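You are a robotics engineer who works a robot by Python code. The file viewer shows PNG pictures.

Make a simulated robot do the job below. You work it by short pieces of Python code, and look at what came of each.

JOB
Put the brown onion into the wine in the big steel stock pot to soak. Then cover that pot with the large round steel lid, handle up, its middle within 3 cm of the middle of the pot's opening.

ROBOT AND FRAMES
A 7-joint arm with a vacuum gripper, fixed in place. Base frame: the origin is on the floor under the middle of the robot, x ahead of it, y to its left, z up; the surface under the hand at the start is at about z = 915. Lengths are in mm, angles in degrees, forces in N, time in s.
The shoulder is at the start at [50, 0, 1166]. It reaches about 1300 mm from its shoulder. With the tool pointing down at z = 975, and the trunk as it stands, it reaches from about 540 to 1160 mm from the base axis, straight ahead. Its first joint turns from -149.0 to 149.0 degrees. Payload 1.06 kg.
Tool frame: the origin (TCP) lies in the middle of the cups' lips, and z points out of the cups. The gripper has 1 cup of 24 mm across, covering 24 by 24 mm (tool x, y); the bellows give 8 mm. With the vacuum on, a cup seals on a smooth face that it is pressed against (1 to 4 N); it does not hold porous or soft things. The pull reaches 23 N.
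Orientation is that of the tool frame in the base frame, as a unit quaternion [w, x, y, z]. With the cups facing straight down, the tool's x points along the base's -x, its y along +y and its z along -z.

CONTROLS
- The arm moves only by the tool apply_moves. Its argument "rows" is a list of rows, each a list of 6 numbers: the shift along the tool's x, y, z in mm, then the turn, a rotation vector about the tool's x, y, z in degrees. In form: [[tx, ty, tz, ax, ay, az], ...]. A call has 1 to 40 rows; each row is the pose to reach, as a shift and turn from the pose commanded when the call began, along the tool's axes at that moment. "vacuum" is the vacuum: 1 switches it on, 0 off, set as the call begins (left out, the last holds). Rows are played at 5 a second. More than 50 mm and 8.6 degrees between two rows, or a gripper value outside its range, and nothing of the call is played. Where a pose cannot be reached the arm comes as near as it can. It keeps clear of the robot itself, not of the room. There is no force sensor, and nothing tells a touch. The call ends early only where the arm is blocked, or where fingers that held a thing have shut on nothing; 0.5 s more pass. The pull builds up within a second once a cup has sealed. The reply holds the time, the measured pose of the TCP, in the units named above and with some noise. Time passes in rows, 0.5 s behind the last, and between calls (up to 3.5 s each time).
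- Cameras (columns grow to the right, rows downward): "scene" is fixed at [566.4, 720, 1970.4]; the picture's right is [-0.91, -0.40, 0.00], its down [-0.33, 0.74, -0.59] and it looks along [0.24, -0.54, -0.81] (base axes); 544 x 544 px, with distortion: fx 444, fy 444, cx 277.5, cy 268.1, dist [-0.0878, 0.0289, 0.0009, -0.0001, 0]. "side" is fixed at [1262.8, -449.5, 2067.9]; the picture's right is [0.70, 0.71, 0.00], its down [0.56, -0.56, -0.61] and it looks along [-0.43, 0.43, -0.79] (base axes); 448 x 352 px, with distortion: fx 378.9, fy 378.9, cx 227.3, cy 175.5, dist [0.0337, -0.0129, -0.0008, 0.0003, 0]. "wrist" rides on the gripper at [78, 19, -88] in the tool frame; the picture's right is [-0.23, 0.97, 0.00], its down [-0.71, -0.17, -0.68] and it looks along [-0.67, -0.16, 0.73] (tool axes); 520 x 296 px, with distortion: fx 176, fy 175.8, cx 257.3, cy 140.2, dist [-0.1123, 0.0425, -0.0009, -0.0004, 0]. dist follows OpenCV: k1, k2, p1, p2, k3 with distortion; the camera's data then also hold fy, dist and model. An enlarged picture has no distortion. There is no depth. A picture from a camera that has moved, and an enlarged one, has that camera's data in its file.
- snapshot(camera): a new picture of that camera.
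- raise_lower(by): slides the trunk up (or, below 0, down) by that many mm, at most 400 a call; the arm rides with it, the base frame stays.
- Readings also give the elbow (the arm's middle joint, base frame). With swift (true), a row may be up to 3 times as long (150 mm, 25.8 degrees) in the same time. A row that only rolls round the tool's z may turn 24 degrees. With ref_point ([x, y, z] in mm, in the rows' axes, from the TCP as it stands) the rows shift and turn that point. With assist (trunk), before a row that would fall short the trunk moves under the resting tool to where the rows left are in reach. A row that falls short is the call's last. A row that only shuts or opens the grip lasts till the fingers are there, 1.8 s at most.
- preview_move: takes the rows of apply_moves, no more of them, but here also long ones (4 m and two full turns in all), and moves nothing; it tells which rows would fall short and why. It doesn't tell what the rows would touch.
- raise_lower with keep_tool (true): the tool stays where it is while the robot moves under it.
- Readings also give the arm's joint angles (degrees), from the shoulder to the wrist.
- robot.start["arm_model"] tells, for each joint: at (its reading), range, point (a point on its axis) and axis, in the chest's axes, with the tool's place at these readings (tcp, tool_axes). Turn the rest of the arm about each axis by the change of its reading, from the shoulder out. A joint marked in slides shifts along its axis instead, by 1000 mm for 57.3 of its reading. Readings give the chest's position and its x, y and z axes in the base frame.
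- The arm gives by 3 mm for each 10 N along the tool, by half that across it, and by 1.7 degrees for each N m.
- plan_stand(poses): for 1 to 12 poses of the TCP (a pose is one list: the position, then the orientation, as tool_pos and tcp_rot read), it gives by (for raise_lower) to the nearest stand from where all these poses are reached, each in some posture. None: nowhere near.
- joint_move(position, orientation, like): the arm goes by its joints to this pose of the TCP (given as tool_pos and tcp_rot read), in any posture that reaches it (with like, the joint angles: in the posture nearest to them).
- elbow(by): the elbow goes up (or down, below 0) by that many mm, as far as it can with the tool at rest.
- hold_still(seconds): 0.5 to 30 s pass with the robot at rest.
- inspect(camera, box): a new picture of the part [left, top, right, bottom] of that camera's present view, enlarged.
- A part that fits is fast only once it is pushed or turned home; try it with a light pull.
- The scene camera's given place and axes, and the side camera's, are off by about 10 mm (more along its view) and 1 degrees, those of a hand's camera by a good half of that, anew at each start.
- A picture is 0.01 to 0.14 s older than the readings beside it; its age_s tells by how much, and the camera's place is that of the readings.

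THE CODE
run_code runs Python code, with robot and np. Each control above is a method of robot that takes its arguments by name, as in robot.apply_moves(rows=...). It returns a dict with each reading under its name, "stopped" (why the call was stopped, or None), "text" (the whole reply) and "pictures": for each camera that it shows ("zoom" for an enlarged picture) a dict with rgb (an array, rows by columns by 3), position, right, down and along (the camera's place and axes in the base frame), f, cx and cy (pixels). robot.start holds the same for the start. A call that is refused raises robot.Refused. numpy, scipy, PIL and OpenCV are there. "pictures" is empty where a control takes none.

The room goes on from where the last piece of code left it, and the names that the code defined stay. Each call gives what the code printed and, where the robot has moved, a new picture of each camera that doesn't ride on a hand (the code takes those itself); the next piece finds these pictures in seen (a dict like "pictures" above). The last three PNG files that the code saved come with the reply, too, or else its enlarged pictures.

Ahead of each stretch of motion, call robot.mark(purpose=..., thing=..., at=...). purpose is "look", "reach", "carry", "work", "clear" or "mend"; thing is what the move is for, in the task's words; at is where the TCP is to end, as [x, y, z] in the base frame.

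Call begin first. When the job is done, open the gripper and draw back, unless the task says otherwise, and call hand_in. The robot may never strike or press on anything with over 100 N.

Request:
begin()

```text
The code runs in /workdir/runs/start0.
t: 0.0
tool_pos: [820.3, -458.7, 1308.5]
tcp_rot: [0.001, 0.0, 1.0, 0.0]
joint angles: [30.7, 110.5, 13.6, 13.6, 0.0, -110.5, -30.7]
elbow: [739.9, -410.0, 1466.5]
trunk travel left (down, up): [-661.0, 49.0]
chest position: [-0.2, 0.6, 1166.3]
chest axes: [[1.0, -0.0002, 0.0], [0.0002, 1.0, 0.0], [0.0, 0.0, 1.0]]
at 0 s; pictures: scene, side
```

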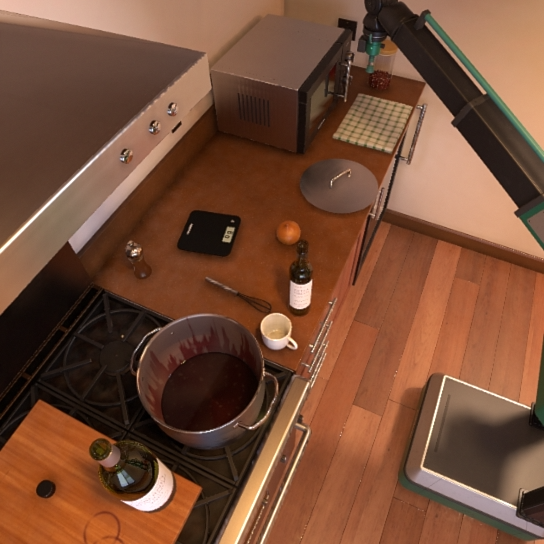

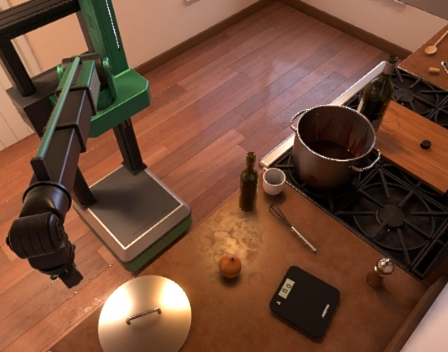

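```python
import numpy as np, cv2
from PIL import Image
print(robot.start.keys())
for k,v in robot.start.items():
    if k!='pictures': print(k, v)
for c,p in robot.start['pictures'].items():
    print(c,{k:v for k,v in p.items() if k!='rgb'})
def sv(p,name): Image.fromarray(p['rgb']).save(name)
def zoom(cam,box,name=None):
    r=robot.inspect(camera=cam,box=box); p=r['pictures']['zoom']
    if name: sv(p,name)
    return p
z_lid_sc=zoom('scene',[290,140,390,240],'a.png')
z_lid_sd=zoom('side',[90,252,200,352],'b.png')
w=robot.snapshot(camera='wrist')['pictures']['wrist']; sv(w,'c.png')
for p in (z_lid_sc,z_lid_sd,w): print({k:(v if k!='rgb' else v.shape) for k,v in p.items()})
```

```text
dict_keys(['stopped', 'text', 't', 'tool_pos', 'tcp_rot', 'joint angles', 'elbow', 'trunk travel left (down, up)', 'chest position', 'chest axes', 'pictures', 'arm_model'])
stopped None
text t: 0.0
tool_pos: [820.3, -458.7, 1308.5]
tcp_rot: [0.001, 0.0, 1.0, 0.0]
joint angles: [30.7, 110.5, 13.6, 13.6, 0.0, -110.5, -30.7]
elbow: [739.9, -410.0, 1466.5]
trunk travel left (down, up): [-661.0, 49.0]
chest position: [-0.2, 0.6, 1166.3]
chest axes: [[1.0, -0.0002, 0.0], [0.0002, 1.0, 0.0], [0.0, 0.0, 1.0]]
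t 0.0
tool_pos [820.3, -458.7, 1308.5]
tcp_rot [0.001, 0.0, 1.0, 0.0]
joint angles [30.7, 110.5, 13.6, 13.6, 0.0, -110.5, -30.7]
elbow [739.9, -410.0, 1466.5]
trunk travel left (down, up) [-661.0, 49.0]
chest position [-0.2, 0.6, 1166.3]
chest axes [[1.0, -0.0002, 0.0], [0.0002, 1.0, 0.0], [0.0, 0.0, 1.0]]
arm_model {'at': [30.68, 110.47, 13.65, 13.65, -0.03, -110.47, -30.71], 'range': [[-147.0, 147.0], [38.0, 138.0], [0.0, 18.0], [0.0, 18.0], [-164.0, 164.0], [-115.0, 115.0], [-172.0, 172.0]], 'point': [[50.0, 0.0, -129.9], [50.0, 0.0, 0.1], [532.0, -285.9, 209.2], [740.0, -409.3, 299.5], [740.0, -409.3, 299.5], [820.6, -457.1, 334.5], [820.6, -457.1, 269.5]], 'axis': [[0.0, 0.0, -1.0], [-0.5102, -0.8601, 0.0], [0.8058, -0.478, 0.3497], [0.8058, -0.478, 0.3497], [0.8058, -0.478, 0.3497], [-0.5103, -0.86, 0.0005], [-0.0003, -0.0003, -1.0]], 'slides': [False, False, True, True, False, False, False], 'tcp': [820.5, -457.1, 141.5], 'tool_axes': [[-1.0, -0.0004, 0.0003], [-0.0004, 1.0, -0.0003], [-0.0003, -0.0003, -1.0]]}
scene {'position': array([ 566.4,  720. , 1970.4]), 'right': array([-0.9147, -0.4041,  0.    ]), 'down': array([-0.3262,  0.7385, -0.5901]), 'along': array([ 0.2384, -0.5398, -0.8073]), 'f': 444.0, 'cx': 277.5, 'cy': 268.1, 'fy': 444.0, 'dist': array([-0.0878,  0.0289,  0.0009, -0.0001,  0.    ]), 'model': 'radial', 'age_s': 0.09}
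wrist {'position': array([ 742.9, -438. , 1397.1]), 'right': array([ 0.2356,  0.9719, -0.0011]), 'down': array([ 0.7078, -0.1708,  0.6853]), 'along': array([ 0.6659, -0.1622, -0.7282]), 'f': 176.0, 'cx': 257.3, 'cy': 140.2, 'fy': 175.8, 'dist': array([-0.1123,  0.0425, -0.0009, -0.0004,  0.    ]), 'model': 'radial', 'age_s': 0.031}
side {'position': array([1262.8, -449.5, 2067.9]), 'right': array([0.7044, 0.7098, 0.    ]), 'down': array([ 0.561 , -0.5567, -0.6126]), 'along': array([-0.4349,  0.4315, -0.7904]), 'f': 378.9, 'cx': 227.3, 'cy': 175.5, 'fy': 378.9, 'dist': array([ 0.0337, -0.0129, -0.0008,  0.0003,  0.    ]), 'model': 'radial', 'age_s': 0.116}
{'position': array([ 566.4,  720. , 1970.4]), 'right': array([-0.9147, -0.4041,  0.    ]), 'down': array([-0.3262,  0.7385, -0.5901]), 'along': array([ 0.2384, -0.5398, -0.8073]), 'f': 2373.4, 'cx': -66.2, 'cy': 694.1, 'age_s': 0.09, 'rgb': (544, 544, 3)}
{'position': array([1262.8, -449.5, 2067.9]), 'right': array([0.7044, 0.7098, 0.    ]), 'down': array([ 0.561 , -0.5567, -0.6126]), 'along': array([-0.4349,  0.4315, -0.7904]), 'f': 1342.1, 'cx': 514.1, 'cy': -269.9, 'age_s': 0.116, 'rgb': (352, 448, 3)}
{'position': array([ 742.9, -438. , 1397.1]), 'right': array([ 0.2356,  0.9719, -0.0011]), 'down': array([ 0.7078, -0.1708,  0.6853]), 'along': array([ 0.6659, -0.1622, -0.7282]), 'f': 176.0, 'cx': 257.3, 'cy': 140.2, 'fy': 175.8, 'dist': array([-0.1123,  0.0425, -0.0009, -0.0004,  0.    ]), 'model': 'radial', 'age_s': 0.031, 'rgb': (296, 520, 3)}
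at 0 s; pictures: a.png, b.png, c.png
```

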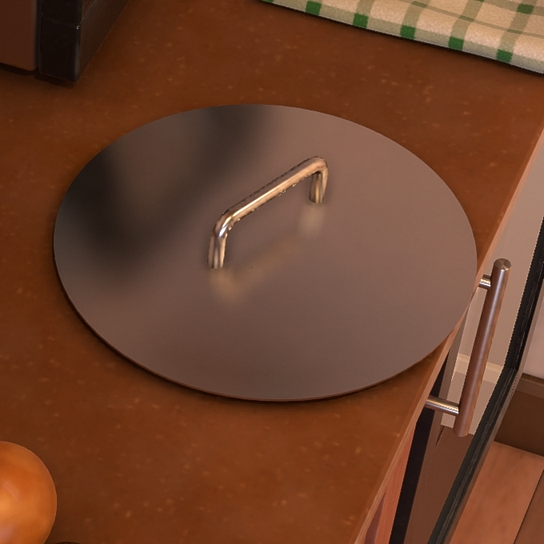

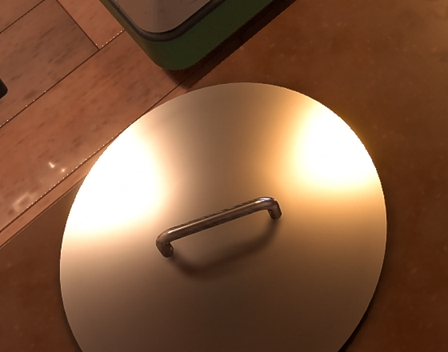

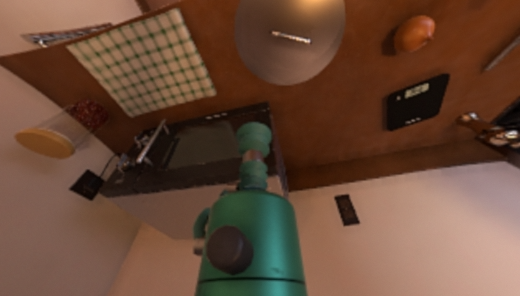

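```python
z_on_sc=zoom('scene',[248,192,328,272],'a.png')
z_on_sd=zoom('side',[195,237,265,297],'b.png')
z_on_w=zoom('wrist',[370,10,460,60],'c.png')
for p in (z_on_sc,z_on_sd,z_on_w): print({k:(v if k!='rgb' else v.shape) for k,v in p.items()})
```

```text
{'position': array([ 566.4,  720. , 1970.4]), 'right': array([-0.9147, -0.4041,  0.    ]), 'down': array([-0.3262,  0.7385, -0.5901]), 'along': array([ 0.2384, -0.5398, -0.8073]), 'f': 3006.6, 'cx': 200.5, 'cy': 517.5, 'age_s': 0.09, 'rgb': (544, 544, 3)}
{'position': array([1262.8, -449.5, 2067.9]), 'right': array([0.7044, 0.7098, 0.    ]), 'down': array([ 0.561 , -0.5567, -0.6126]), 'along': array([-0.4349,  0.4315, -0.7904]), 'f': 2230.2, 'cx': 208.2, 'cy': -361.6, 'age_s': 0.116, 'rgb': (352, 448, 3)}
{'position': array([ 742.9, -438. , 1397.1]), 'right': array([ 0.2356,  0.9719, -0.0011]), 'down': array([ 0.7078, -0.1708,  0.6853]), 'along': array([ 0.6659, -0.1622, -0.7282]), 'f': 937.1, 'cx': -636.8, 'cy': 747.2, 'age_s': 0.031, 'rgb': (295, 520, 3)}
at 0 s; pictures: a.png, b.png, c.png
```

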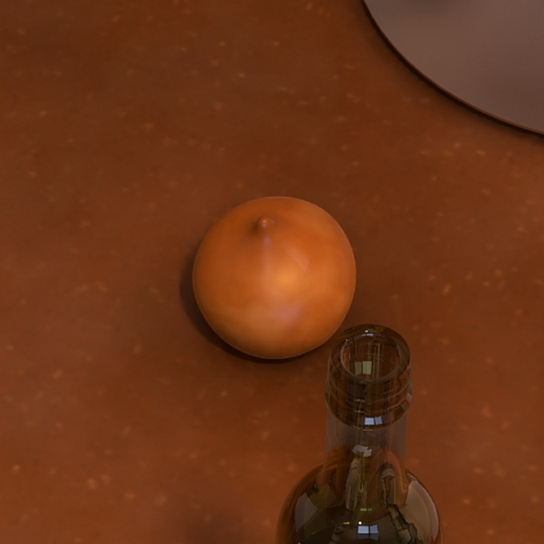

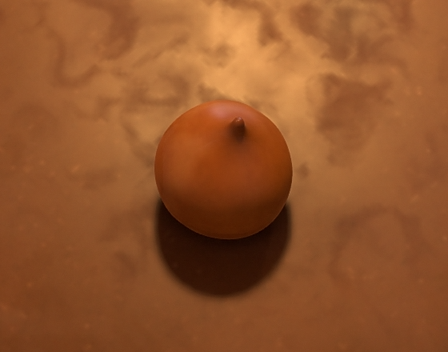

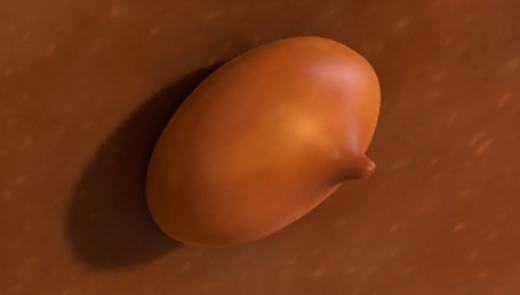

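```python
z_pot_sc=zoom('scene',[120,295,290,465],'a.png')
z_pot_sd=zoom('side',[275,95,395,195],'b.png')
z_gr_sc=zoom('scene',[325,0,425,100],'c.png')
for p in (z_pot_sc,z_pot_sd,z_gr_sc): print({k:(v if k!='rgb' else v.shape) for k,v in p.items()})
```

```text
{'position': array([ 566.4,  720. , 1970.4]), 'right': array([-0.9147, -0.4041,  0.    ]), 'down': array([-0.3262,  0.7385, -0.5901]), 'along': array([ 0.2384, -0.5398, -0.8073]), 'f': 1379.6, 'cx': 503.2, 'cy': -83.7, 'age_s': 0.09, 'rgb': (544, 544, 3)}
{'position': array([1262.8, -449.5, 2067.9]), 'right': array([0.7044, 0.7098, 0.    ]), 'down': array([ 0.561 , -0.5567, -0.6126]), 'along': array([-0.4349,  0.4315, -0.7904]), 'f': 1336.6, 'cx': -153.9, 'cy': 283.1, 'age_s': 0.116, 'rgb': (352, 448, 3)}
{'position': array([ 566.4,  720. , 1970.4]), 'right': array([-0.9147, -0.4041,  0.    ]), 'down': array([-0.3262,  0.7385, -0.5901]), 'along': array([ 0.2384, -0.5398, -0.8073]), 'f': 2225.4, 'cx': -233.4, 'cy': 1398.8, 'age_s': 0.09, 'rgb': (544, 544, 3)}
at 0 s; pictures: a.png, b.png, c.png
```

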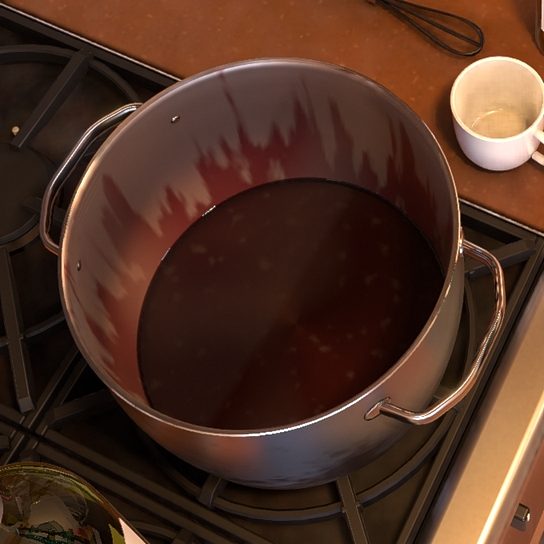

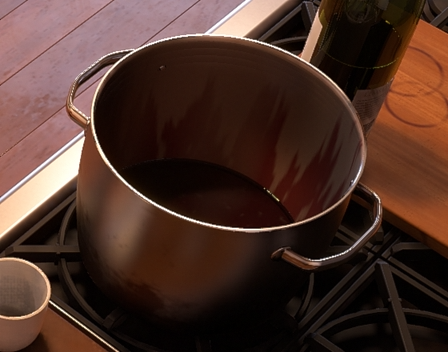

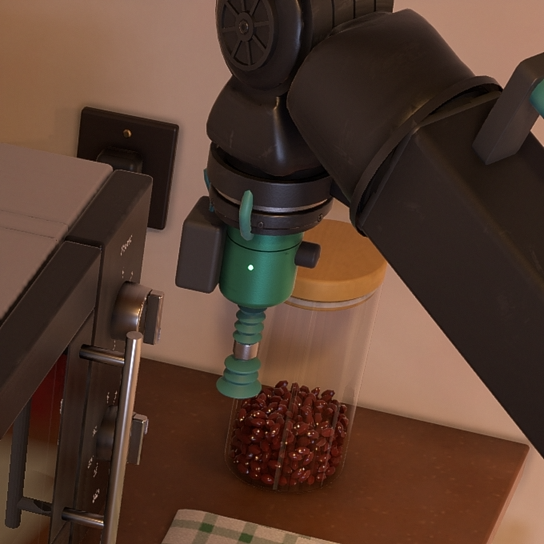

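```python
from scipy.spatial.transform import Rotation as Rot
from scipy.optimize import least_squares
np.set_printoptions(precision=2,suppress=True,linewidth=150)
def camR(p):
    R=np.array([p['right'],p['down'],p['along']]).T
    u,s,vt=np.linalg.svd(R); return u@vt
def npt(p,uv):
    uv=np.asarray(uv,float).reshape(-1,2)
    if 'dist' in p:
        K=np.array([[p['f'],0,p['cx']],[0,p.get('fy',p['f']),p['cy']],[0,0,1]])
        n=cv2.undistortPointsIter(uv.reshape(-1,1,2),K,np.array(p['dist']),None,None,(3,100,1e-9)).reshape(-1,2)
    else: n=(uv-[p['cx'],p['cy']])/p['f']
    return np.c_[n,np.ones(len(n))]
def ray(p,uv):
    d=npt(p,uv)@camR(p).T; d/=np.linalg.norm(d,axis=1)[:,None]
    return np.array(p['position'],float), (d[0] if np.ndim(uv)==1 else d)
def proj(p,X):
    X=np.asarray(X,float); one=X.ndim==1
    c=(X.reshape(-1,3)-p['position'])@camR(p)
    if 'dist' in p:
        K=np.array([[p['f'],0,p['cx']],[0,p.get('fy',p['f']),p['cy']],[0,0,1]])
        uv=cv2.projectPoints(c,np.zeros(3),np.zeros(3),K,np.array(p['dist']))[0].reshape(-1,2)
    else: uv=c[:,:2]/c[:,2:]*p['f']+[p['cx'],p['cy']]
    return uv[0] if one else uv
def tri(*obs):
    A=np.zeros((3,3));b=np.zeros(3);rs=[]
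    for p,uv in obs:
        o,d=ray(p,uv);M=np.eye(3)-np.outer(d,d);A+=M;b+=M@o;rs.append((o,M))
    X=np.linalg.solve(A,b)
    return X,[round(float(np.linalg.norm(M@(X-o))),1) for o,M in rs]
def onz(p,uv,z):
    o,d=ray(p,uv); 
    return o+d*((z-o[2])/d[...,2])[...,None] if d.ndim>1 else o+d*(z-o[2])/d[2]
print('onion c',tri((z_on_sc,[274,277]),(z_on_sd,[223,169.5])), tri((z_on_sc,[274,277]),(z_on_sd,[223,169.5]),(z_on_w,[258,146])))
print('stem',tri((z_on_sc,[264,220]),(z_on_sd,[240,122])),tri((z_on_sc,[264,220]),(z_on_sd,[240,122]),(z_on_w,[372,168])))
print('foot1',tri((z_lid_sc,[216,265]),(z_lid_sd,[276,215])))
print('foot2',tri((z_lid_sc,[316,200]),(z_lid_sd,[167,253])))
print('tcp in scene',proj(z_gr_sc,robot.start['tool_pos']))
z_gr_sd=zoom('side',[30,235,110,300],'a.png')
print('tcp in side',proj(z_gr_sd,robot.start['tool_pos']))
z_lid_w=zoom('wrist',[225,0,365,95],'b.png')
z_gr_w=zoom('wrist',[200,110,310,200],'c.png')
print('tcp in wrist',proj(z_gr_w,robot.start['tool_pos']))
```

```text
onion c (array([899.72, -91.43, 949.99]), [9.9, 9.9]) (array([904.02, -95.59, 947.52]), [12.3, 10.1, 8.8])
stem (array([901.75, -81.8 , 996.78]), [10.3, 10.3]) (array([905.64, -85.92, 993.87]), [12.2, 10.6, 8.1])
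foot1 (array([ 853.24, -337.34,  935.93]), [10.6, 10.6])
foot2 (array([ 814.6 , -419.76,  934.86]), [9.9, 9.9])
tcp in scene [207.68 381.71]
tcp in side [242.02 258.55]
tcp in wrist [259.15  86.77]
at 0 s; pictures: a.png, b.png, c.png
```

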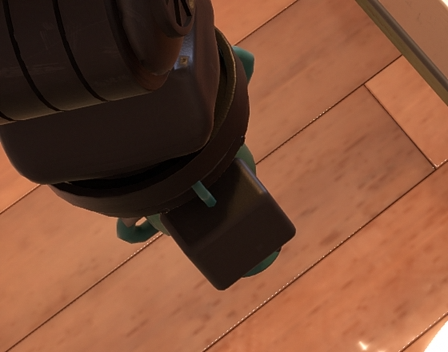

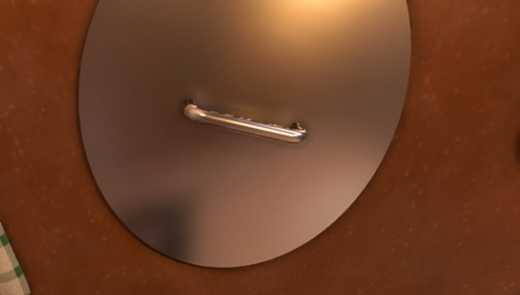

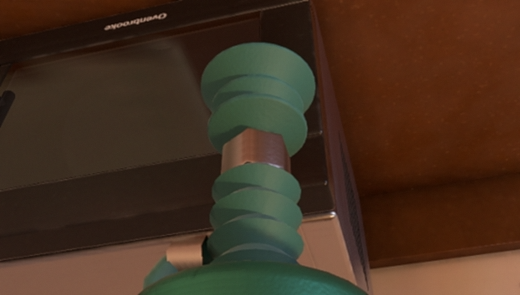

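```python
S=robot.start['pictures']
def zat(cam,X,half,name=None,base=None):
    p=base if base is not None else (S[cam] if cam!='wrist' else robot.snapshot(camera='wrist')['pictures']['wrist'])
    H,W=p['rgb'].shape[:2]
    u,v=proj(p,X); hv=half*H/W
    u=np.clip(u,half,W-half); v=np.clip(v,hv,H-hv)
    return zoom(cam,[int(round(u-half)),int(round(v-hv)),int(round(u+half)),int(round(v+hv))],name)
Xs=tri((S['scene'],[210,233]),(S['side'],[305,301]))[0];print(Xs)
z_sc_sc=zat('scene',Xs,45,'a.png'); z_sc_sd=zat('side',Xs,50,'b.png'); z_sc_w=zat('wrist',Xs,50,'c.png')
```

```text
[1130.04   -7.23  931.89]
at 0 s; pictures: a.png, b.png, c.png
```

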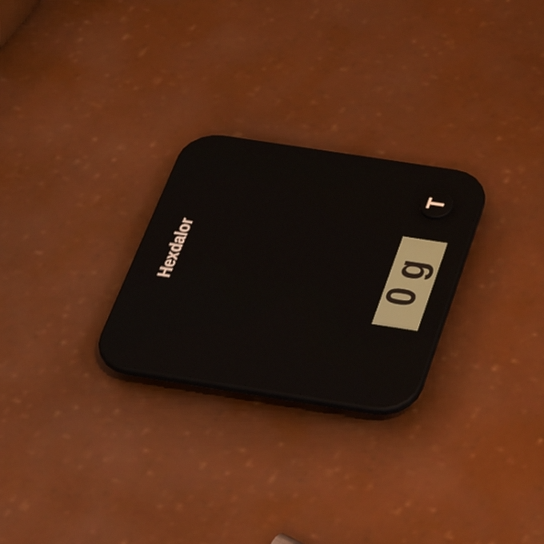

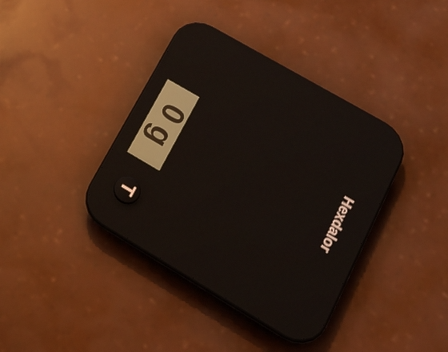

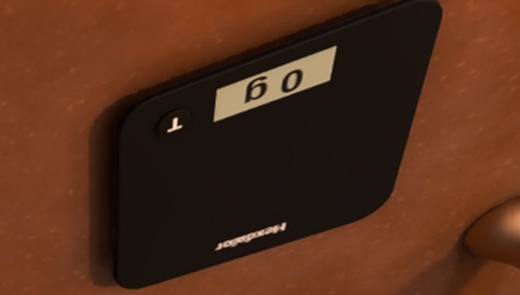

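```python
z_m_sc=zoom('scene',[195,235,325,365],'a.png'); z_m_sd=zoom('side',[205,145,345,255],'b.png'); z_m_w=zoom('wrist',[440,10,520,160],'c.png')
```

```text
at 0 s; pictures: a.png, b.png, c.png
```

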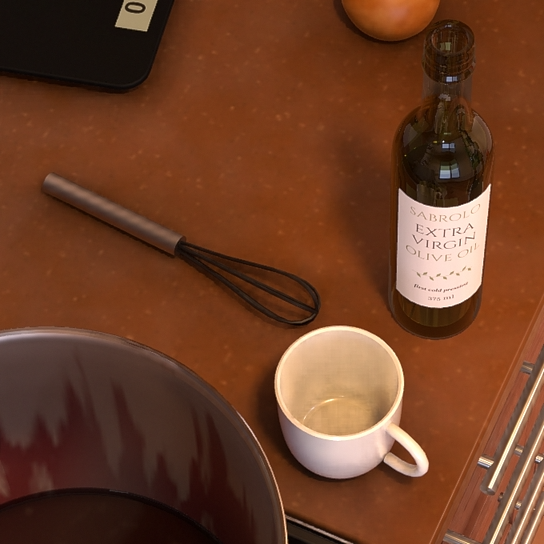

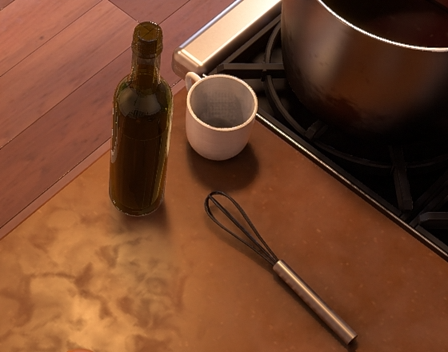

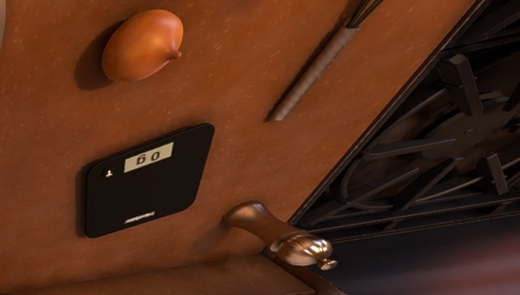

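```python
z_b_sc=zoom('scene',[374,360,544,530],'a.png'); z_b_sd=zoom('side',[60,160,210,278],'b.png')
```

```text
at 0 s; pictures: a.png, b.png
```

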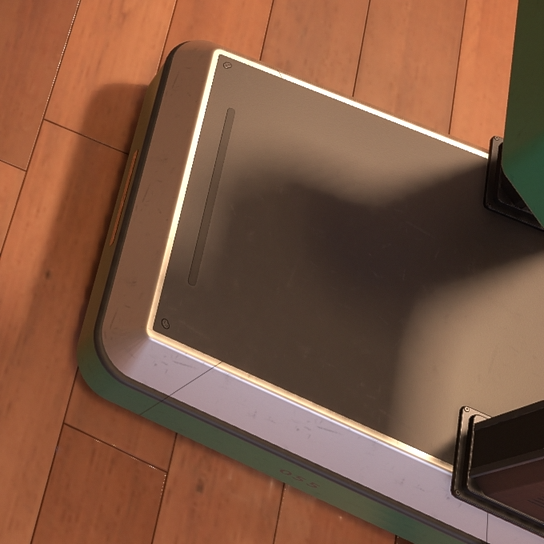

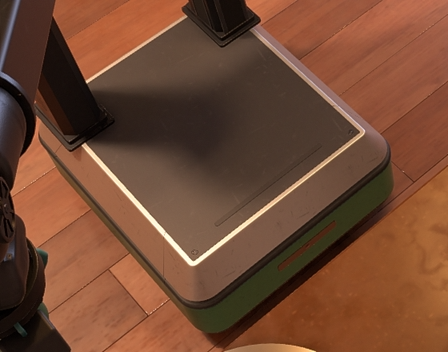

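```python
z_c_sc=zoom('scene',[20,374,210,544],'a.png'); z_c_sd=zoom('side',[328,45,448,200],'b.png')
```

```text
at 0 s; pictures: a.png, b.png
```

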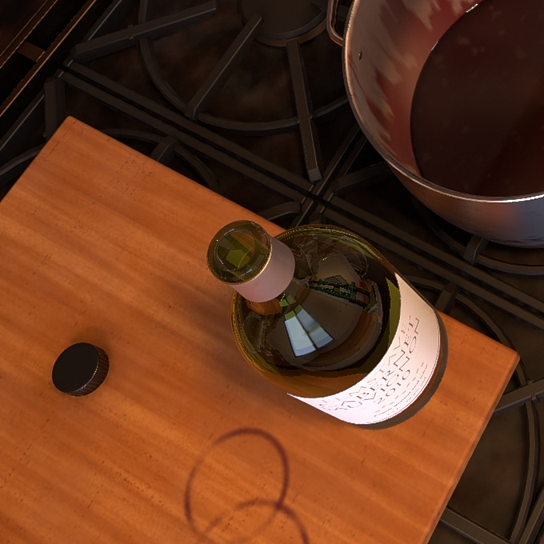

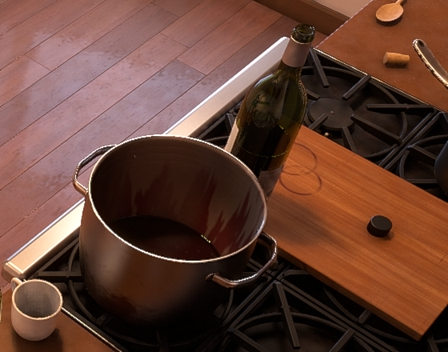

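```python
def Rq(q): return Rot.from_quat([q[1],q[2],q[3],q[0]]).as_matrix()
def tag(p,cam): p['cam']=cam; return p
for p in (z_lid_sc,z_on_sc,z_pot_sc,z_gr_sc,z_sc_sc,z_m_sc,z_b_sc,z_c_sc,S['scene']): tag(p,'scene')
for p in (z_lid_sd,z_on_sd,z_pot_sd,z_gr_sd,z_sc_sd,z_m_sd,z_b_sd,z_c_sd,S['side']): tag(p,'side')
for p in (z_lid_w,z_on_w,z_gr_w,z_sc_w,z_m_w,S['wrist'],w): tag(p,'wrist')
_z=zoom
def zoom(cam,box,name=None):
    r=robot.inspect(camera=cam,box=box); p=r['pictures']['zoom']; p['cam']=cam
    if name: sv(p,name)
    return p
L={
'stem':[(z_on_sc,[264,220]),(z_on_sd,[240,122]),(z_on_w,[372,168])],
'f1':[(z_lid_sc,[216,265]),(z_lid_sd,[276,215]),(z_lid_w,[298,128])],
'f2':[(z_lid_sc,[316,200]),(z_lid_sd,[167,253]),(z_lid_w,[189,103])],
'A':[(z_sc_sc,[403,237]),(z_sc_sd,[160,170]),(z_sc_w,[214,121])],
'B':[(z_sc_sc,[447,242]),(z_sc_sd,[128,152]),(z_sc_w,[217,89])],
'C':[(z_sc_sc,[418,331]),(z_sc_sd,[168,80]),(z_sc_w,[336,46])],
'D':[(z_sc_sc,[372,324]),(z_sc_sd,[199,97]),(z_sc_w,[331,80])],
'wend':[(z_m_sc,[47,183]),(z_m_sd,[352,341]),(z_m_w,[276,118])],
'wcol':[(z_m_sc,[178,245]),(z_m_sd,[278,265]),(z_m_w,[349,30])],
'mug':[(z_m_sc,[339,382]),(z_m_sd,[222,102])],
'oil':[(z_m_sc,[450,40]),(z_m_sd,[147,31])],
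's1':[(z_b_sc,[228,65]),(z_b_sd,[194,252])],
's2':[(z_b_sc,[165,323]),(z_b_sd,[349,130])],
'cap':[(z_c_sc,[76,368]),(z_c_sd,[381,222])],
'wine':[(z_c_sc,[238,250]),(z_c_sd,[303,31])],
}
KN=[(z_gr_sc,[238.5,385],np.array(robot.start['tool_pos'])),(z_gr_w,[258.5,85],np.array(robot.start['tool_pos']))]
def refine_edge(p,pts,n=60,half=4,skip=None):
    el=cv2.fitEllipse(np.array(pts,np.float32)); (cx,cy),(a,b),th=el; th=np.radians(th)
    from scipy.ndimage import map_coordinates,gaussian_filter
    im=p['rgb'].astype(float); H,W=im.shape[:2]; out=[]
    R=np.array([[np.cos(th),-np.sin(th)],[np.sin(th),np.cos(th)]])
    for t in np.linspace(0,2*np.pi,n,endpoint=False):
        q=R@[a/2*np.cos(t),b/2*np.sin(t)]+[cx,cy]; nn=R@[np.cos(t)/a,np.sin(t)/b]; nn/=np.linalg.norm(nn)
        if not(6<q[0]<W-6 and 6<q[1]<H-6): continue
        s=np.arange(-half,half+.01,.25); P=q+s[:,None]*nn
        v=np.array([map_coordinates(im[...,c],[P[:,1],P[:,0]],order=1) for c in range(3)]).T
        g=np.linalg.norm(v[4:]-v[:-4],axis=1); i=np.argmax(g)
        if g[i]>8: out.append(P[i+2])
    return np.array(out)
rim_sc=np.array([[270,57],[200,72],[140,105],[90,165],[59,255],[72,335],[120,397],[180,427],[250,436],[320,421],[390,375],[440,310],[462,225],[448,160],[400,100],[340,66]],float)
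rim_sd=np.array([[200,34],[150,42],[108,70],[90,118],[104,162],[150,204],[200,225],[250,232],[300,225],[345,198],[367,150],[355,108],[310,65],[255,41]],float)
lid_sc=refine_edge(z_lid_sc,[[250,103],[150,122],[80,172],[53,240],[75,305],[150,372],[280,401],[400,377],[460,320],[478,260],[450,190],[370,128]])
lid_sd=refine_edge(z_lid_sd,[[245,82],[170,98],[100,155],[60,265],[78,345],[350,338],[387,220],[365,148],[310,97]])
lid_w=refine_edge(z_lid_w,[[97,5],[78,100],[92,175],[140,238],[225,267],[300,245],[370,170],[410,60],[408,5]])
CI={'rim':[(z_pot_sc,rim_sc),(z_pot_sd,rim_sd)],'lid':[(z_lid_sc,lid_sc),(z_lid_sd,lid_sd),(z_lid_w,lid_w)]}
CI0={'rim':[880,370,1110,135],'lid':[835,-380,920,140]}
cams=['scene','side','wrist']
CAL={c:np.zeros(6) for c in cams}
def cor(p,cal=None):
    e=(cal or CAL)[p['cam']]; R=camR(p); q={k:v for k,v in p.items()}
    q['position']=np.array(p['position'])+R@e[:3]; R2=R@Rot.from_rotvec(np.radians(e[3:])).as_matrix()
    q['right'],q['down'],q['along']=R2.T
    return q
def bundle(extra=None,verbose=True):
    names=list(L); cn=list(CI)
    x0=np.r_[np.concatenate([CAL[c] for c in cams]),np.concatenate([tri(*[(cor(p),uv) for p,uv in L[n]])[0] for n in names]),np.concatenate([CI0[n] for n in cn])]
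    def unpack(x):
        cal={c:x[6*i:6*i+6] for i,c in enumerate(cams)}
        P={n:x[18+3*i:21+3*i] for i,n in enumerate(names)}; k=18+3*len(names)
        C={n:x[k+4*i:k+4+4*i] for i,n in enumerate(cn)}
        return cal,P,C
    def perp(q,uv,X):
        o,d=ray(q,uv); e=(X-o)-d*((X-o)@d); return e
    def f(x,show=False):
        cal,P,C=unpack(x); r=[]
        for c in cams:
            s=0.55 if c=='wrist' else 1
            r+=list(cal[c]/(s*np.array([7,7,12,.7,.7,.7])))
        for n in names:
            es=[perp(cor(p,cal),uv,P[n]) for p,uv in L[n]]
            if show: print(n,P[n],np.linalg.norm(es,axis=1))
            r+=list(np.ravel(es)/0.8)
        for p,uv,X in KN:
            e=perp(cor(p,cal),uv,X); r+=list(e/0.8)
            if show: print('known',p['cam'],e)
        for n in cn:
            for p,pts in CI[n]:
                Q=onz(cor(p,cal),pts,C[n][2]); e=np.linalg.norm(Q[:,:2]-C[n][:2],axis=1)-C[n][3]
                r+=list(e/0.8*np.sqrt(8/len(e)))
                if show: print(n,C[n],p['cam'],e.mean().round(2),e.std().round(2))
        r+=[(P['s1'][0]-P['s2'][0])/1,(P['s1'][1]+P['s2'][1])/2,(P['s1'][2]-P['s2'][2])/1,(P['f1'][2]-P['f2'][2])/1]
        if extra: r+=extra(P,C)
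        return np.array(r)
    s=least_squares(f,x0,loss='soft_l1',f_scale=2)
    cal,P,C=unpack(s.x)
    if verbose:
        f(s.x,True); print(cal)
        cov=np.linalg.inv(s.jac.T@s.jac); _,sP,sC=unpack(np.sqrt(np.diag(cov))); print('sd',sP[names[0]],sC)
    return cal,P,C
cal,P,C=bundle()
```

```text
stem [910.75 -83.99 989.83] [0.46 0.82 0.61]
f1 [ 864.03 -338.44  932.49] [0.96 1.19 1.96]
f2 [ 825.41 -421.4   932.08] [0.32 0.58 0.44]
A [1097.21  -45.42  931.63] [0.25 0.36 0.18]
B [1074.02  -51.32  931.93] [0.35 0.43 0.45]
C [1060.5     7.23  931.39] [0.55 0.34 0.24]
D [1083.61   13.01  931.91] [0.21 0.24 0.27]
wend [1064.24  147.98  919.22] [1.01 0.85 0.58]
wcol [955.78 159.13 925.31] [0.36 0.47 0.75]
mug [797.26 240.93 989.32] [0.24 0.24]
oil [ 781.11  123.17 1194.36] [0.43 0.43]
s1 [ 217.41 -180.46  248.71] [1.07 1.18]
s2 [217.4  180.18 249.24] [1.12 1.22]
cap [1092.2   796.17  964.98] [0.18 0.18]
wine [ 880.46  689.87 1294.49] [0.36 0.36]
known scene [-0.25 -0.02 -0.06]
known wrist [ 0.24 -0.07  0.22]
rim [ 870.56  457.89 1116.28  133.06] scene 0.06 0.7
rim [ 870.56  457.89 1116.28  133.06] side -0.05 0.59
lid [ 844.58 -380.6   921.14  134.88] scene 0.12 0.73
lid [ 844.58 -380.6   921.14  134.88] side -0.01 0.56
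lid [ 844.58 -380.6   921.14  134.88] wrist -0.08 0.71
{'scene': array([  1.27,  -4.43, -13.65,  -0.32,  -0.8 ,  -0.28]), 'side': array([-2.57, -0.76,  6.15, -0.47, -0.07,  0.11]), 'wrist': array([ 0.76,  2.29, -3.54,  1.  , -0.27,  0.42])}
sd [1.71 1.92 2.87] {'rim': array([2.66, 4.3 , 2.88, 0.75]), 'lid': array([1.59, 1.44, 2.91, 0.8 ])}
at 0 s; pictures: none, as the robot has not moved
```

```python
CAL=cal
on_sc=refine_edge(z_on_sc,[[274,196],[215,220],[192,275],[215,332],[274,359],[333,334],[356,275],[333,219]])
on_sd=refine_edge(z_on_sd,[[223,100],[175,120],[155,170],[175,218],[225,239],[272,220],[292,172],[272,121]])
on_w=refine_edge(z_on_w,[[305,36],[225,63],[165,125],[146,190],[165,233],[215,247],[290,222],[365,150],[381,95],[360,53]])
ON=[(z_on_sc,on_sc),(z_on_sd,on_sd),(z_on_w,on_w)]
def fit_sphere(ON,x0):
    def f(x):
        r=[]
        for p,pts in ON:
            o,d=ray(cor(p),pts); v=x[:3]-o; r+=list(np.linalg.norm(v-d*(d@v)[:,None],axis=1)-x[3])
        return np.array(r)
    s=least_squares(f,x0,loss='soft_l1'); return s.x,s.fun
xo,res=fit_sphere(ON,[908,-93,950,37]); print(xo,res.std()); print(res.round(1))
# wine level
wl_sc=np.array([[137,350],[143,300],[165,255],[208,210],[250,188],[300,178],[350,184],[400,210],[430,245]],float)
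wl_sd=np.array([[125,168],[160,159],[200,161],[240,174],[270,193],[290,215]],float)
for p,pts in ((z_pot_sc,wl_sc),(z_pot_sd,wl_sd)):
    for z in (950,960,970,980,990,1000):
        Q=onz(cor(p),pts,z); print(z,np.linalg.norm(Q[:,:2]-C['rim'][:2],axis=1))
for z in (915,925,935,945):
    Q=onz(cor(z_pot_sc),np.array([[280,489],[230,482],[340,477]],float),z); print('bottom',z,np.linalg.norm(Q[:,:2]-C['rim'][:2],axis=1))
for z in (1500,1550,1600,1650,1700):
    print('hood',z,onz(cor(S['scene']),np.array([[211,90],[0,305],[206,53]],float),z).round(0).tolist())
zoom('wrist',[330,100,520,296],'a.png'); zoom('scene',[0,0,330,330],'b.png');
```

```text
[909.01 -93.63 942.18  36.52] 0.8067641908557135
[ 0.2  0.1  0.2  0.2  0.2  0.2  0.1  0.3  0.3  0.7  0.7  0.9  1.1  0.9  0.9  0.5  0.5 -0.2  0.   0.1 -0.1  0.2  0.3  0.1 -0.   0.2  0.3  0.4  0.5
  0.6  0.8  1.1  1.3  1.3  1.1  1.   0.9  0.7  0.6  0.7  0.5  0.1  0.3 -0.1 -0.1 -0.1  0.   0.1  0.3  0.4  0.6  0.3  0.1  0.1  0.3  0.2  0.2  0.5
  0.5 -0.3  0.   0.2  0.3  0.6  0.4  0.6  0.5  0.4  0.5  0.4  0.3 -0.  -0.  -0.1 -0.1  0.1  0.2 -0.9  1.6  0.3  0.2  0.  -0.6 -0.5 -0.4 -0.3 -0.2
 -0.3 -0.2 -0.3  0.1  0.   0.3  0.6  0.4  0.4  0.4  0.7  0.9  0.8  0.9  0.9  0.7  0.6  0.4  0.1  0.  -0.6 -0.8 -1.  -1.1 -1.2 -0.9 -1.1 -0.9 -0.7
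 -0.4 -0.3 -0.1 -2.  -1.9 -1.8 -1.3 -0.9 -0.7 -0.1  0.9  0.8  0.6  0.4  0.1 -0.3 -0.6 -0.9 -1.1 -1.2 -1.7 -1.9 -2.  -2.1 -2.  -1.8 -1.4 -1.  -0.5
 -0.4  0.1  0.2  0.1  0.2  0.6  0.3  0.6  0.5  0.2 -0.  -0.3 -0.3 -0.4 -0.4 -0.5 -0.7 -0.8 -0.9 -1.4 -1.5 -1.8 -1.7 -1.7 -1.6 -2.1 -2.2]
950 [118.65 118.33 117.17 116.88 116.27 116.04 116.24 117.24 118.03]
960 [116.7  115.19 113.05 111.99 111.22 111.29 112.26 114.57 116.62]
970 [114.89 112.14 108.99 107.1  106.17 106.56 108.35 112.02 115.34]
980 [113.21 109.21 104.99 102.23 101.12 101.85 104.52 109.6  114.21]
990 [111.67 106.39 101.08  97.38  96.07  97.18 100.77 107.31 113.21]
1000 [110.29 103.71  97.24  92.55  91.03  92.53  97.11 105.17 112.36]
950 [113.65 111.93 110.45 110.7  112.68 114.77]
960 [107.61 103.48 100.71 101.21 104.65 108.77]
970 [102.1   95.27  90.98  91.79  96.92 103.31]
980 [97.2  87.38 81.29 82.46 89.58 98.45]
990 [93.02 79.88 71.63 73.26 82.72 94.3 ]
1000 [89.65 72.91 62.03 64.24 76.47 90.96]
bottom 915 [116.22 118.7  114.81]
bottom 925 [118.54 120.3  117.53]
bottom 935 [120.88 121.95 120.24]
bottom 945 [123.25 123.67 122.95]
hood 1500 [[1007.0, 72.0, 1500.0], [1021.0, 611.0, 1500.0], [1090.0, -49.0, 1500.0]]
hood 1550 [[962.0, 139.0, 1550.0], [974.0, 623.0, 1550.0], [1035.0, 31.0, 1550.0]]
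hood 1600 [[916.0, 206.0, 1600.0], [926.0, 634.0, 1600.0], [981.0, 110.0, 1600.0]]
hood 1650 [[870.0, 274.0, 1650.0], [879.0, 646.0, 1650.0], [927.0, 190.0, 1650.0]]
hood 1700 [[824.0, 341.0, 1700.0], [832.0, 658.0, 1700.0], [872.0, 270.0, 1700.0]]
at 0 s; pictures: a.png, b.png
```

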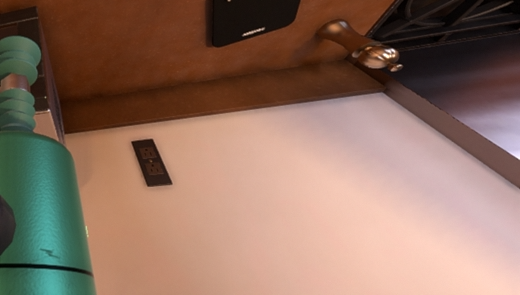

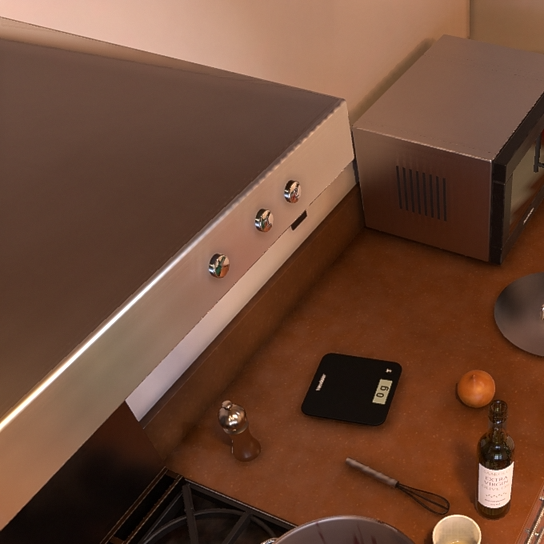

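```python
z_g_sc=zoom('scene',[60,290,170,400],'a.png'); z_g_sd=zoom('side',[335,175,445,262],'b.png'); z_wr=zoom('side',[0,165,130,300],'c.png')
rs=[robot.snapshot(camera='wrist') for _ in range(6)]
print(rs[0].keys()); print(rs[0]['text'])
for r in rs: print(r.get('t'),r.get('tool_pos'),r.get('tcp_rot'),r['pictures']['wrist']['position'],r['pictures']['wrist']['along'].tolist())
```

```text
dict_keys(['stopped', 'text', 'taken', 'pictures'])
taken
None None None [ 742.9 -438.  1397.1] [0.6659, -0.1622, -0.7282]
None None None [ 742.9 -438.  1397.1] [0.6659, -0.1622, -0.7282]
None None None [ 742.9 -438.  1397.1] [0.6659, -0.1622, -0.7282]
None None None [ 742.9 -438.  1397.1] [0.6659, -0.1622, -0.7282]
None None None [ 742.9 -438.  1397.1] [0.6659, -0.1622, -0.7282]
None None None [ 742.9 -438.  1397.1] [0.6659, -0.1622, -0.7282]
at 0 s; pictures: a.png, b.png, c.png
```

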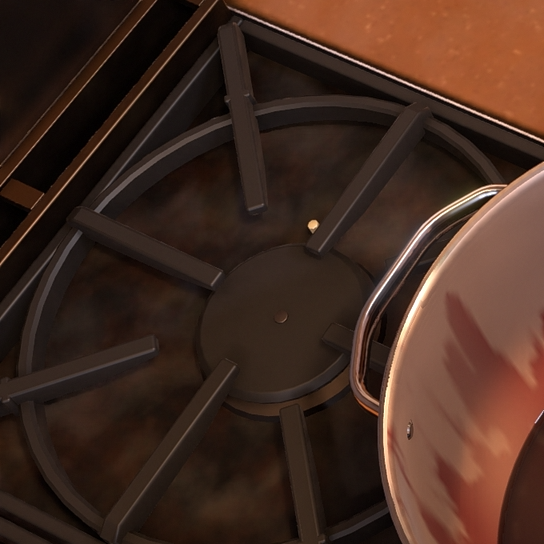

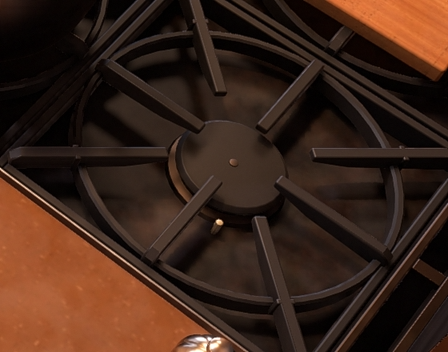

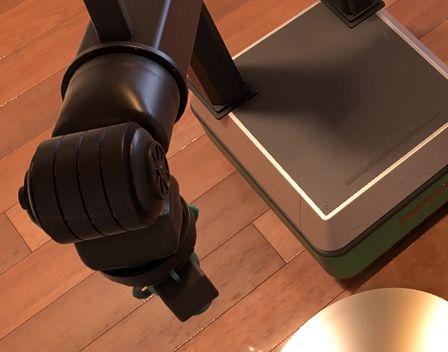

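```python
def T(*obs): return tri(*[(cor(p),uv) for p,uv in obs])
print('cap screw',T((z_g_sc,[281,318]),(z_g_sd,[233,162])))
print('igniter',T((z_g_sc,[313,225]),(z_g_sd,[219,223])))
print('finger -y',T((z_g_sc,[314,249]),(z_g_sd,[217,179])))
print('finger +x',T((z_g_sc,[216,277]),(z_g_sd,[281,181])))
print('finger +y',T((z_g_sc,[229,363]),(z_g_sd,[263,127])))
print('finger d',T((z_g_sc,[256,208]),(z_g_sd,[260,217])))
def fit_spheroid(ON,c0,stem):
    def f(x):
        ax=stem-x[:3]; ax/=np.linalg.norm(ax)
        M=(np.eye(3)-np.outer(ax,ax))/x[3]+np.outer(ax,ax)/x[4]; r=[]
        for p,pts in ON:
            o,d=ray(cor(p),pts); v=M@(x[:3]-o); d=d@M; d/=np.linalg.norm(d,axis=1)[:,None]
            r+=list((np.linalg.norm(v-d*(d@v)[:,None],axis=1)-1)*36)
        return np.array(r)
    s=least_squares(f,np.r_[c0,37,35],loss='soft_l1'); return s.x,s.fun
xs,res=fit_spheroid(ON,xo[:3],P['stem']); print(xs,res.std())

from scipy.interpolate import BSpline
from scipy.spatial.transform import Slerp
Rdown=np.diag([-1.,1,-1])
def rv(v): return Rot.from_rotvec(np.radians(v)).as_matrix()
cmd={'p':np.array(robot.start['tool_pos'],float),'R':Rdown.copy()}
def make_rows(poses):
    p0,R0=cmd['p'],cmd['R']
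    return [[float(v) for v in np.r_[R0.T@(p-p0),np.degrees(Rot.from_matrix(R0.T@R).as_rotvec())]] for p,R in poses]
def path(wps,R1=None,blend=60,vmax=44,acc=14,wmax=6.5,rspan=(0,1),vend=None,vlim=None):
    """polyline with rounded corners from the commanded pose; speeds in mm per row"""
    pts=[cmd['p']]+[np.array(q,float) for q in wps]; R0=cmd['R']; R1=R0 if R1 is None else R1
    D=[pts[0]]
    bl=blend if hasattr(blend,'__len__') else [blend]*len(pts)
    for i in range(1,len(pts)-1):
        a,b,c=pts[i-1],pts[i],pts[i+1]; la,lc=np.linalg.norm(b-a),np.linalg.norm(c-b)
        ra=min(bl[i-1],la*(0.95 if i==1 else .5)); rc=min(bl[i-1],lc*(0.95 if i==len(pts)-2 else .5))
        A=b+(a-b)/la*ra; B=b+(c-b)/lc*rc
        for t in np.linspace(0,1,30): D.append((1-t)**2*A+2*t*(1-t)*b+t*t*B)
    D.append(pts[-1]); D=np.array(D); s=np.r_[0,np.cumsum(np.linalg.norm(np.diff(D,axis=0),axis=1))]; Ltot=s[-1]
    g=np.linspace(0,Ltot,2001); gm=(g[1:]+g[:-1])/2
    rot=Rot.from_matrix(R0.T@R1).as_rotvec(); ang=np.degrees(np.linalg.norm(rot))
    def fr(x):
        u=np.clip((x/Ltot-rspan[0])/(rspan[1]-rspan[0]),0,1); return u*u*(3-2*u)
    v=np.full(len(gm),float(vmax))
    dang=np.diff(fr(g))*ang/np.diff(g); v=np.minimum(v,wmax/np.maximum(dang,1e-9))
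    if vlim: v=np.minimum(v,vlim(gm,Ltot))
    v=np.minimum(v,np.minimum(np.sqrt(2*acc*gm),np.sqrt(2*acc*(Ltot-gm))))
    t=np.r_[0,np.cumsum(np.diff(g)/v)]; n=int(np.ceil(t[-1]))
    ss=np.interp(np.linspace(0,t[-1],n+1)[1:],t,g)
    return [(np.array([np.interp(x,s,D[:,k]) for k in range(3)]),R0@Rot.from_rotvec(rot*fr(x)).as_matrix()) for x in ss]
LOG=[]
def go(poses,**kw):
    r=robot.apply_moves(rows=make_rows(poses),**kw)
    print(r['text'])
    if r['stopped'] is None: cmd['p'],cmd['R']=poses[-1][0].copy(),poses[-1][1].copy()
    else: print('STOPPED',r['stopped'])
    print('err',np.array(r['tool_pos'])-poses[-1][0],np.degrees(Rot.from_matrix(Rq(r['tcp_rot'])@poses[-1][1].T).as_rotvec()))
    LOG.append((poses[-1],r)); return r
def preview(poses): print(len(poses),robot.preview_move(rows=make_rows(poses))['text'])
R_on=rv([30,0,0])@Rdown; print(R_on[:,2])
pre=xs[:3]-R_on[:,2]*(36+55); print(pre)
ps=path([pre-R_on[:,2]*70,pre],R_on,blend=70,rspan=(0,.85))
for p,R in ps: print(p)
preview(ps)
```

```text
cap screw (array([1166.46,  456.72,  909.8 ]), [0.0, 0.0])
igniter (array([1189.23,  400.  ,  902.36]), [0.0, 0.0])
finger -y (array([1166.6 ,  419.17,  925.72]), [0.4, 0.4])
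finger +x (array([1205.99,  455.76,  925.88]), [0.6, 0.6])
finger +y (array([1167.27,  493.97,  926.07]), [0.3, 0.3])
finger d (array([1211.64,  411.75,  926.2 ]), [0.3, 0.3])
[909.04 -93.66 942.39  37.22  32.89] 0.45043857485947375
[ 0.    0.5  -0.87]
[ 909.04 -139.16 1021.2 ]
[ 821.92 -453.5  1304.36]
[ 826.44 -439.02 1292.83]
[ 833.85 -415.25 1273.89]
[ 843.46 -384.43 1249.33]
[ 853.21 -353.18 1224.44]
[ 862.96 -321.92 1199.54]
[ 872.7  -290.67 1174.64]
[ 882.45 -259.42 1149.74]
[ 892.2  -228.16 1124.85]
[ 900.71 -198.05 1098.2 ]
[ 906.31 -171.14 1068.41]
[ 908.56 -152.71 1043.25]
[ 909.02 -142.6  1027.11]
[ 909.04 -139.16 1021.2 ]
14 every row is in reach
at 0 s; pictures: scene, side
```

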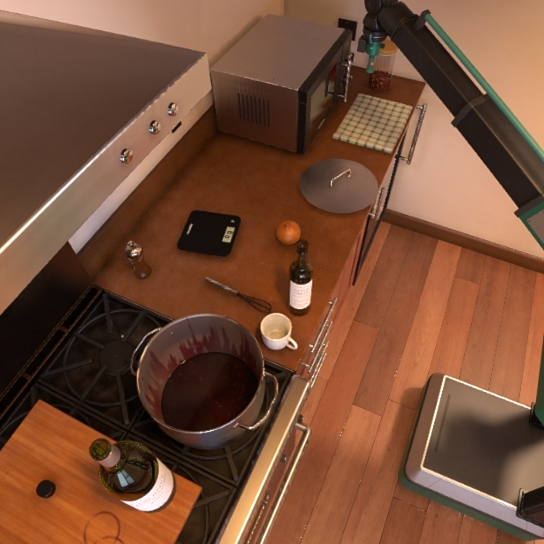

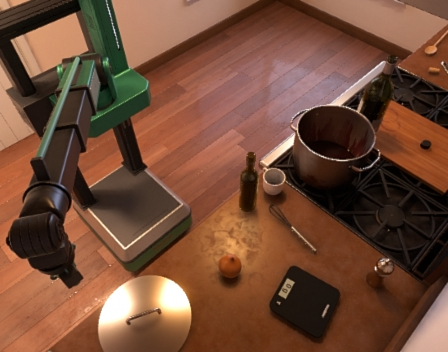

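```python
def contact(xs,stem,n):
    ax=stem-xs[:3]; ax/=np.linalg.norm(ax)
    Q=(np.eye(3)-np.outer(ax,ax))*xs[3]**2+np.outer(ax,ax)*xs[4]**2
    return xs[:3]+Q@n/np.sqrt(n@Q@n)
n=-R_on[:,2]; cp=contact(xs,P['stem'],n); print(cp)
pre=cp+n*42+[0,0,2]
robot.mark(purpose='reach',thing='brown onion',at=[float(v) for v in cp])
r=go(path([pre+n*70,pre],R_on,blend=70,rspan=(0,.85)))
w1=tag(robot.snapshot(camera='wrist')['pictures']['wrist'],'wrist'); sv(w1,'a.png')
z_on_w1=zat('wrist',xs[:3],90,'b.png',base=cor(w1))
z_gr_sc1=zat('scene',(pre+xs[:3])/2,45,'c.png',base=cor(S['scene']))
print(proj(cor(z_gr_sc1),r['tool_pos']),proj(cor(z_on_w1),xs[:3]),proj(cor(z_on_w1),P['stem']))
r1=r
```

```text
[ 908.81 -114.83  970.43]
t: 3.3
tool_pos: [909.5, -134.7, 1006.4]
tcp_rot: [0.0, -0.002, 0.966, 0.26]
joint angles: [15.0, 90.5, 11.7, 11.7, 29.1, -97.9, -13.0]
elbow: [815.1, -203.6, 1172.8]
joints allow a turn about the tool's z of: [180.0, -160.0]
trunk travel left (down, up): [-661.0, 49.0]
chest position: [-0.2, 0.6, 1166.3]
chest axes: [[1.0, 0.0, 0.0], [0.0, 1.0, 0.0], [0.0, 0.0, 1.0]]
err [ 0.69  1.13 -2.4 ] [ 0.13 -0.06  0.22]
[289.67 202.27] [259.82 155.05] [363.07 189.25]
at 3 s; pictures: scene, side, a.png, b.png, c.png
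```

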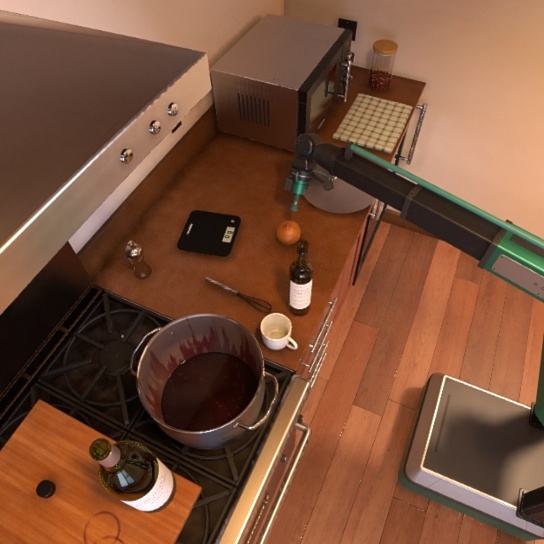

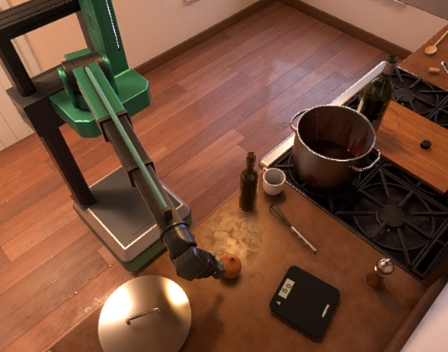

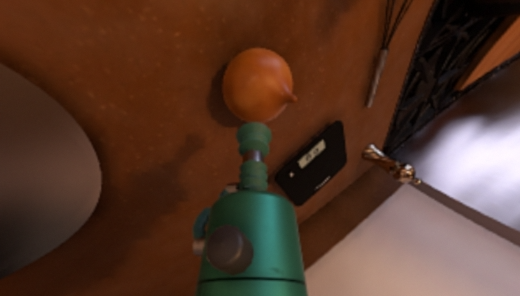

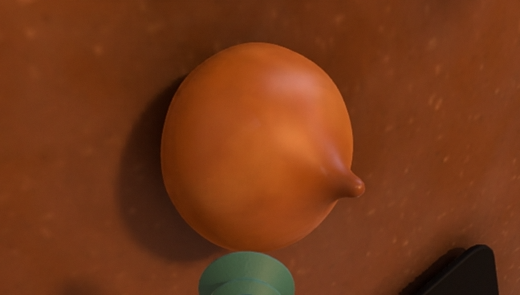

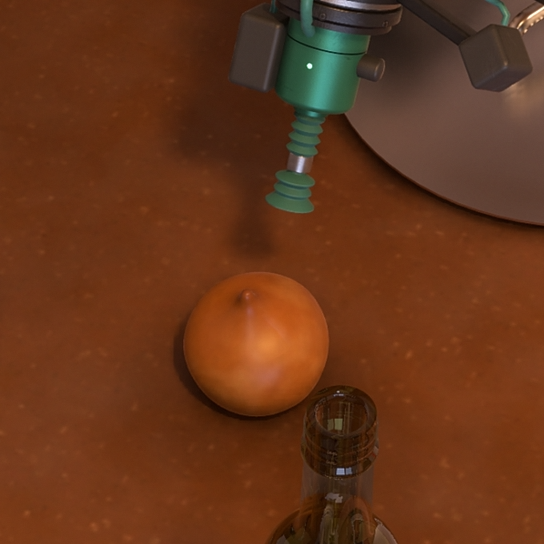

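```python
z_sc_w1=zat('wrist',P['A'],50,'a.png',base=cor(w1))
print([ (k,proj(cor(z_sc_w1),P[k])) for k in 'ABCD'])
z_lid_w1=zoom('wrist',[0,50,130,290],'b.png')
z_cam_sc=zat('scene',w1['position'],45,'c.png',base=cor(S['scene'])); print(proj(cor(z_cam_sc),w1['position']),z_cam_sc['f'])
```

```text
[('A', array([252.91, 144.25])), ('B', array([235.42, 112.9 ])), ('C', array([361.54,   1.4 ])), ('D', array([373.73,  39.15]))]
[267.22 276.58] 2643.9
at 3 s; pictures: a.png, b.png, c.png
```

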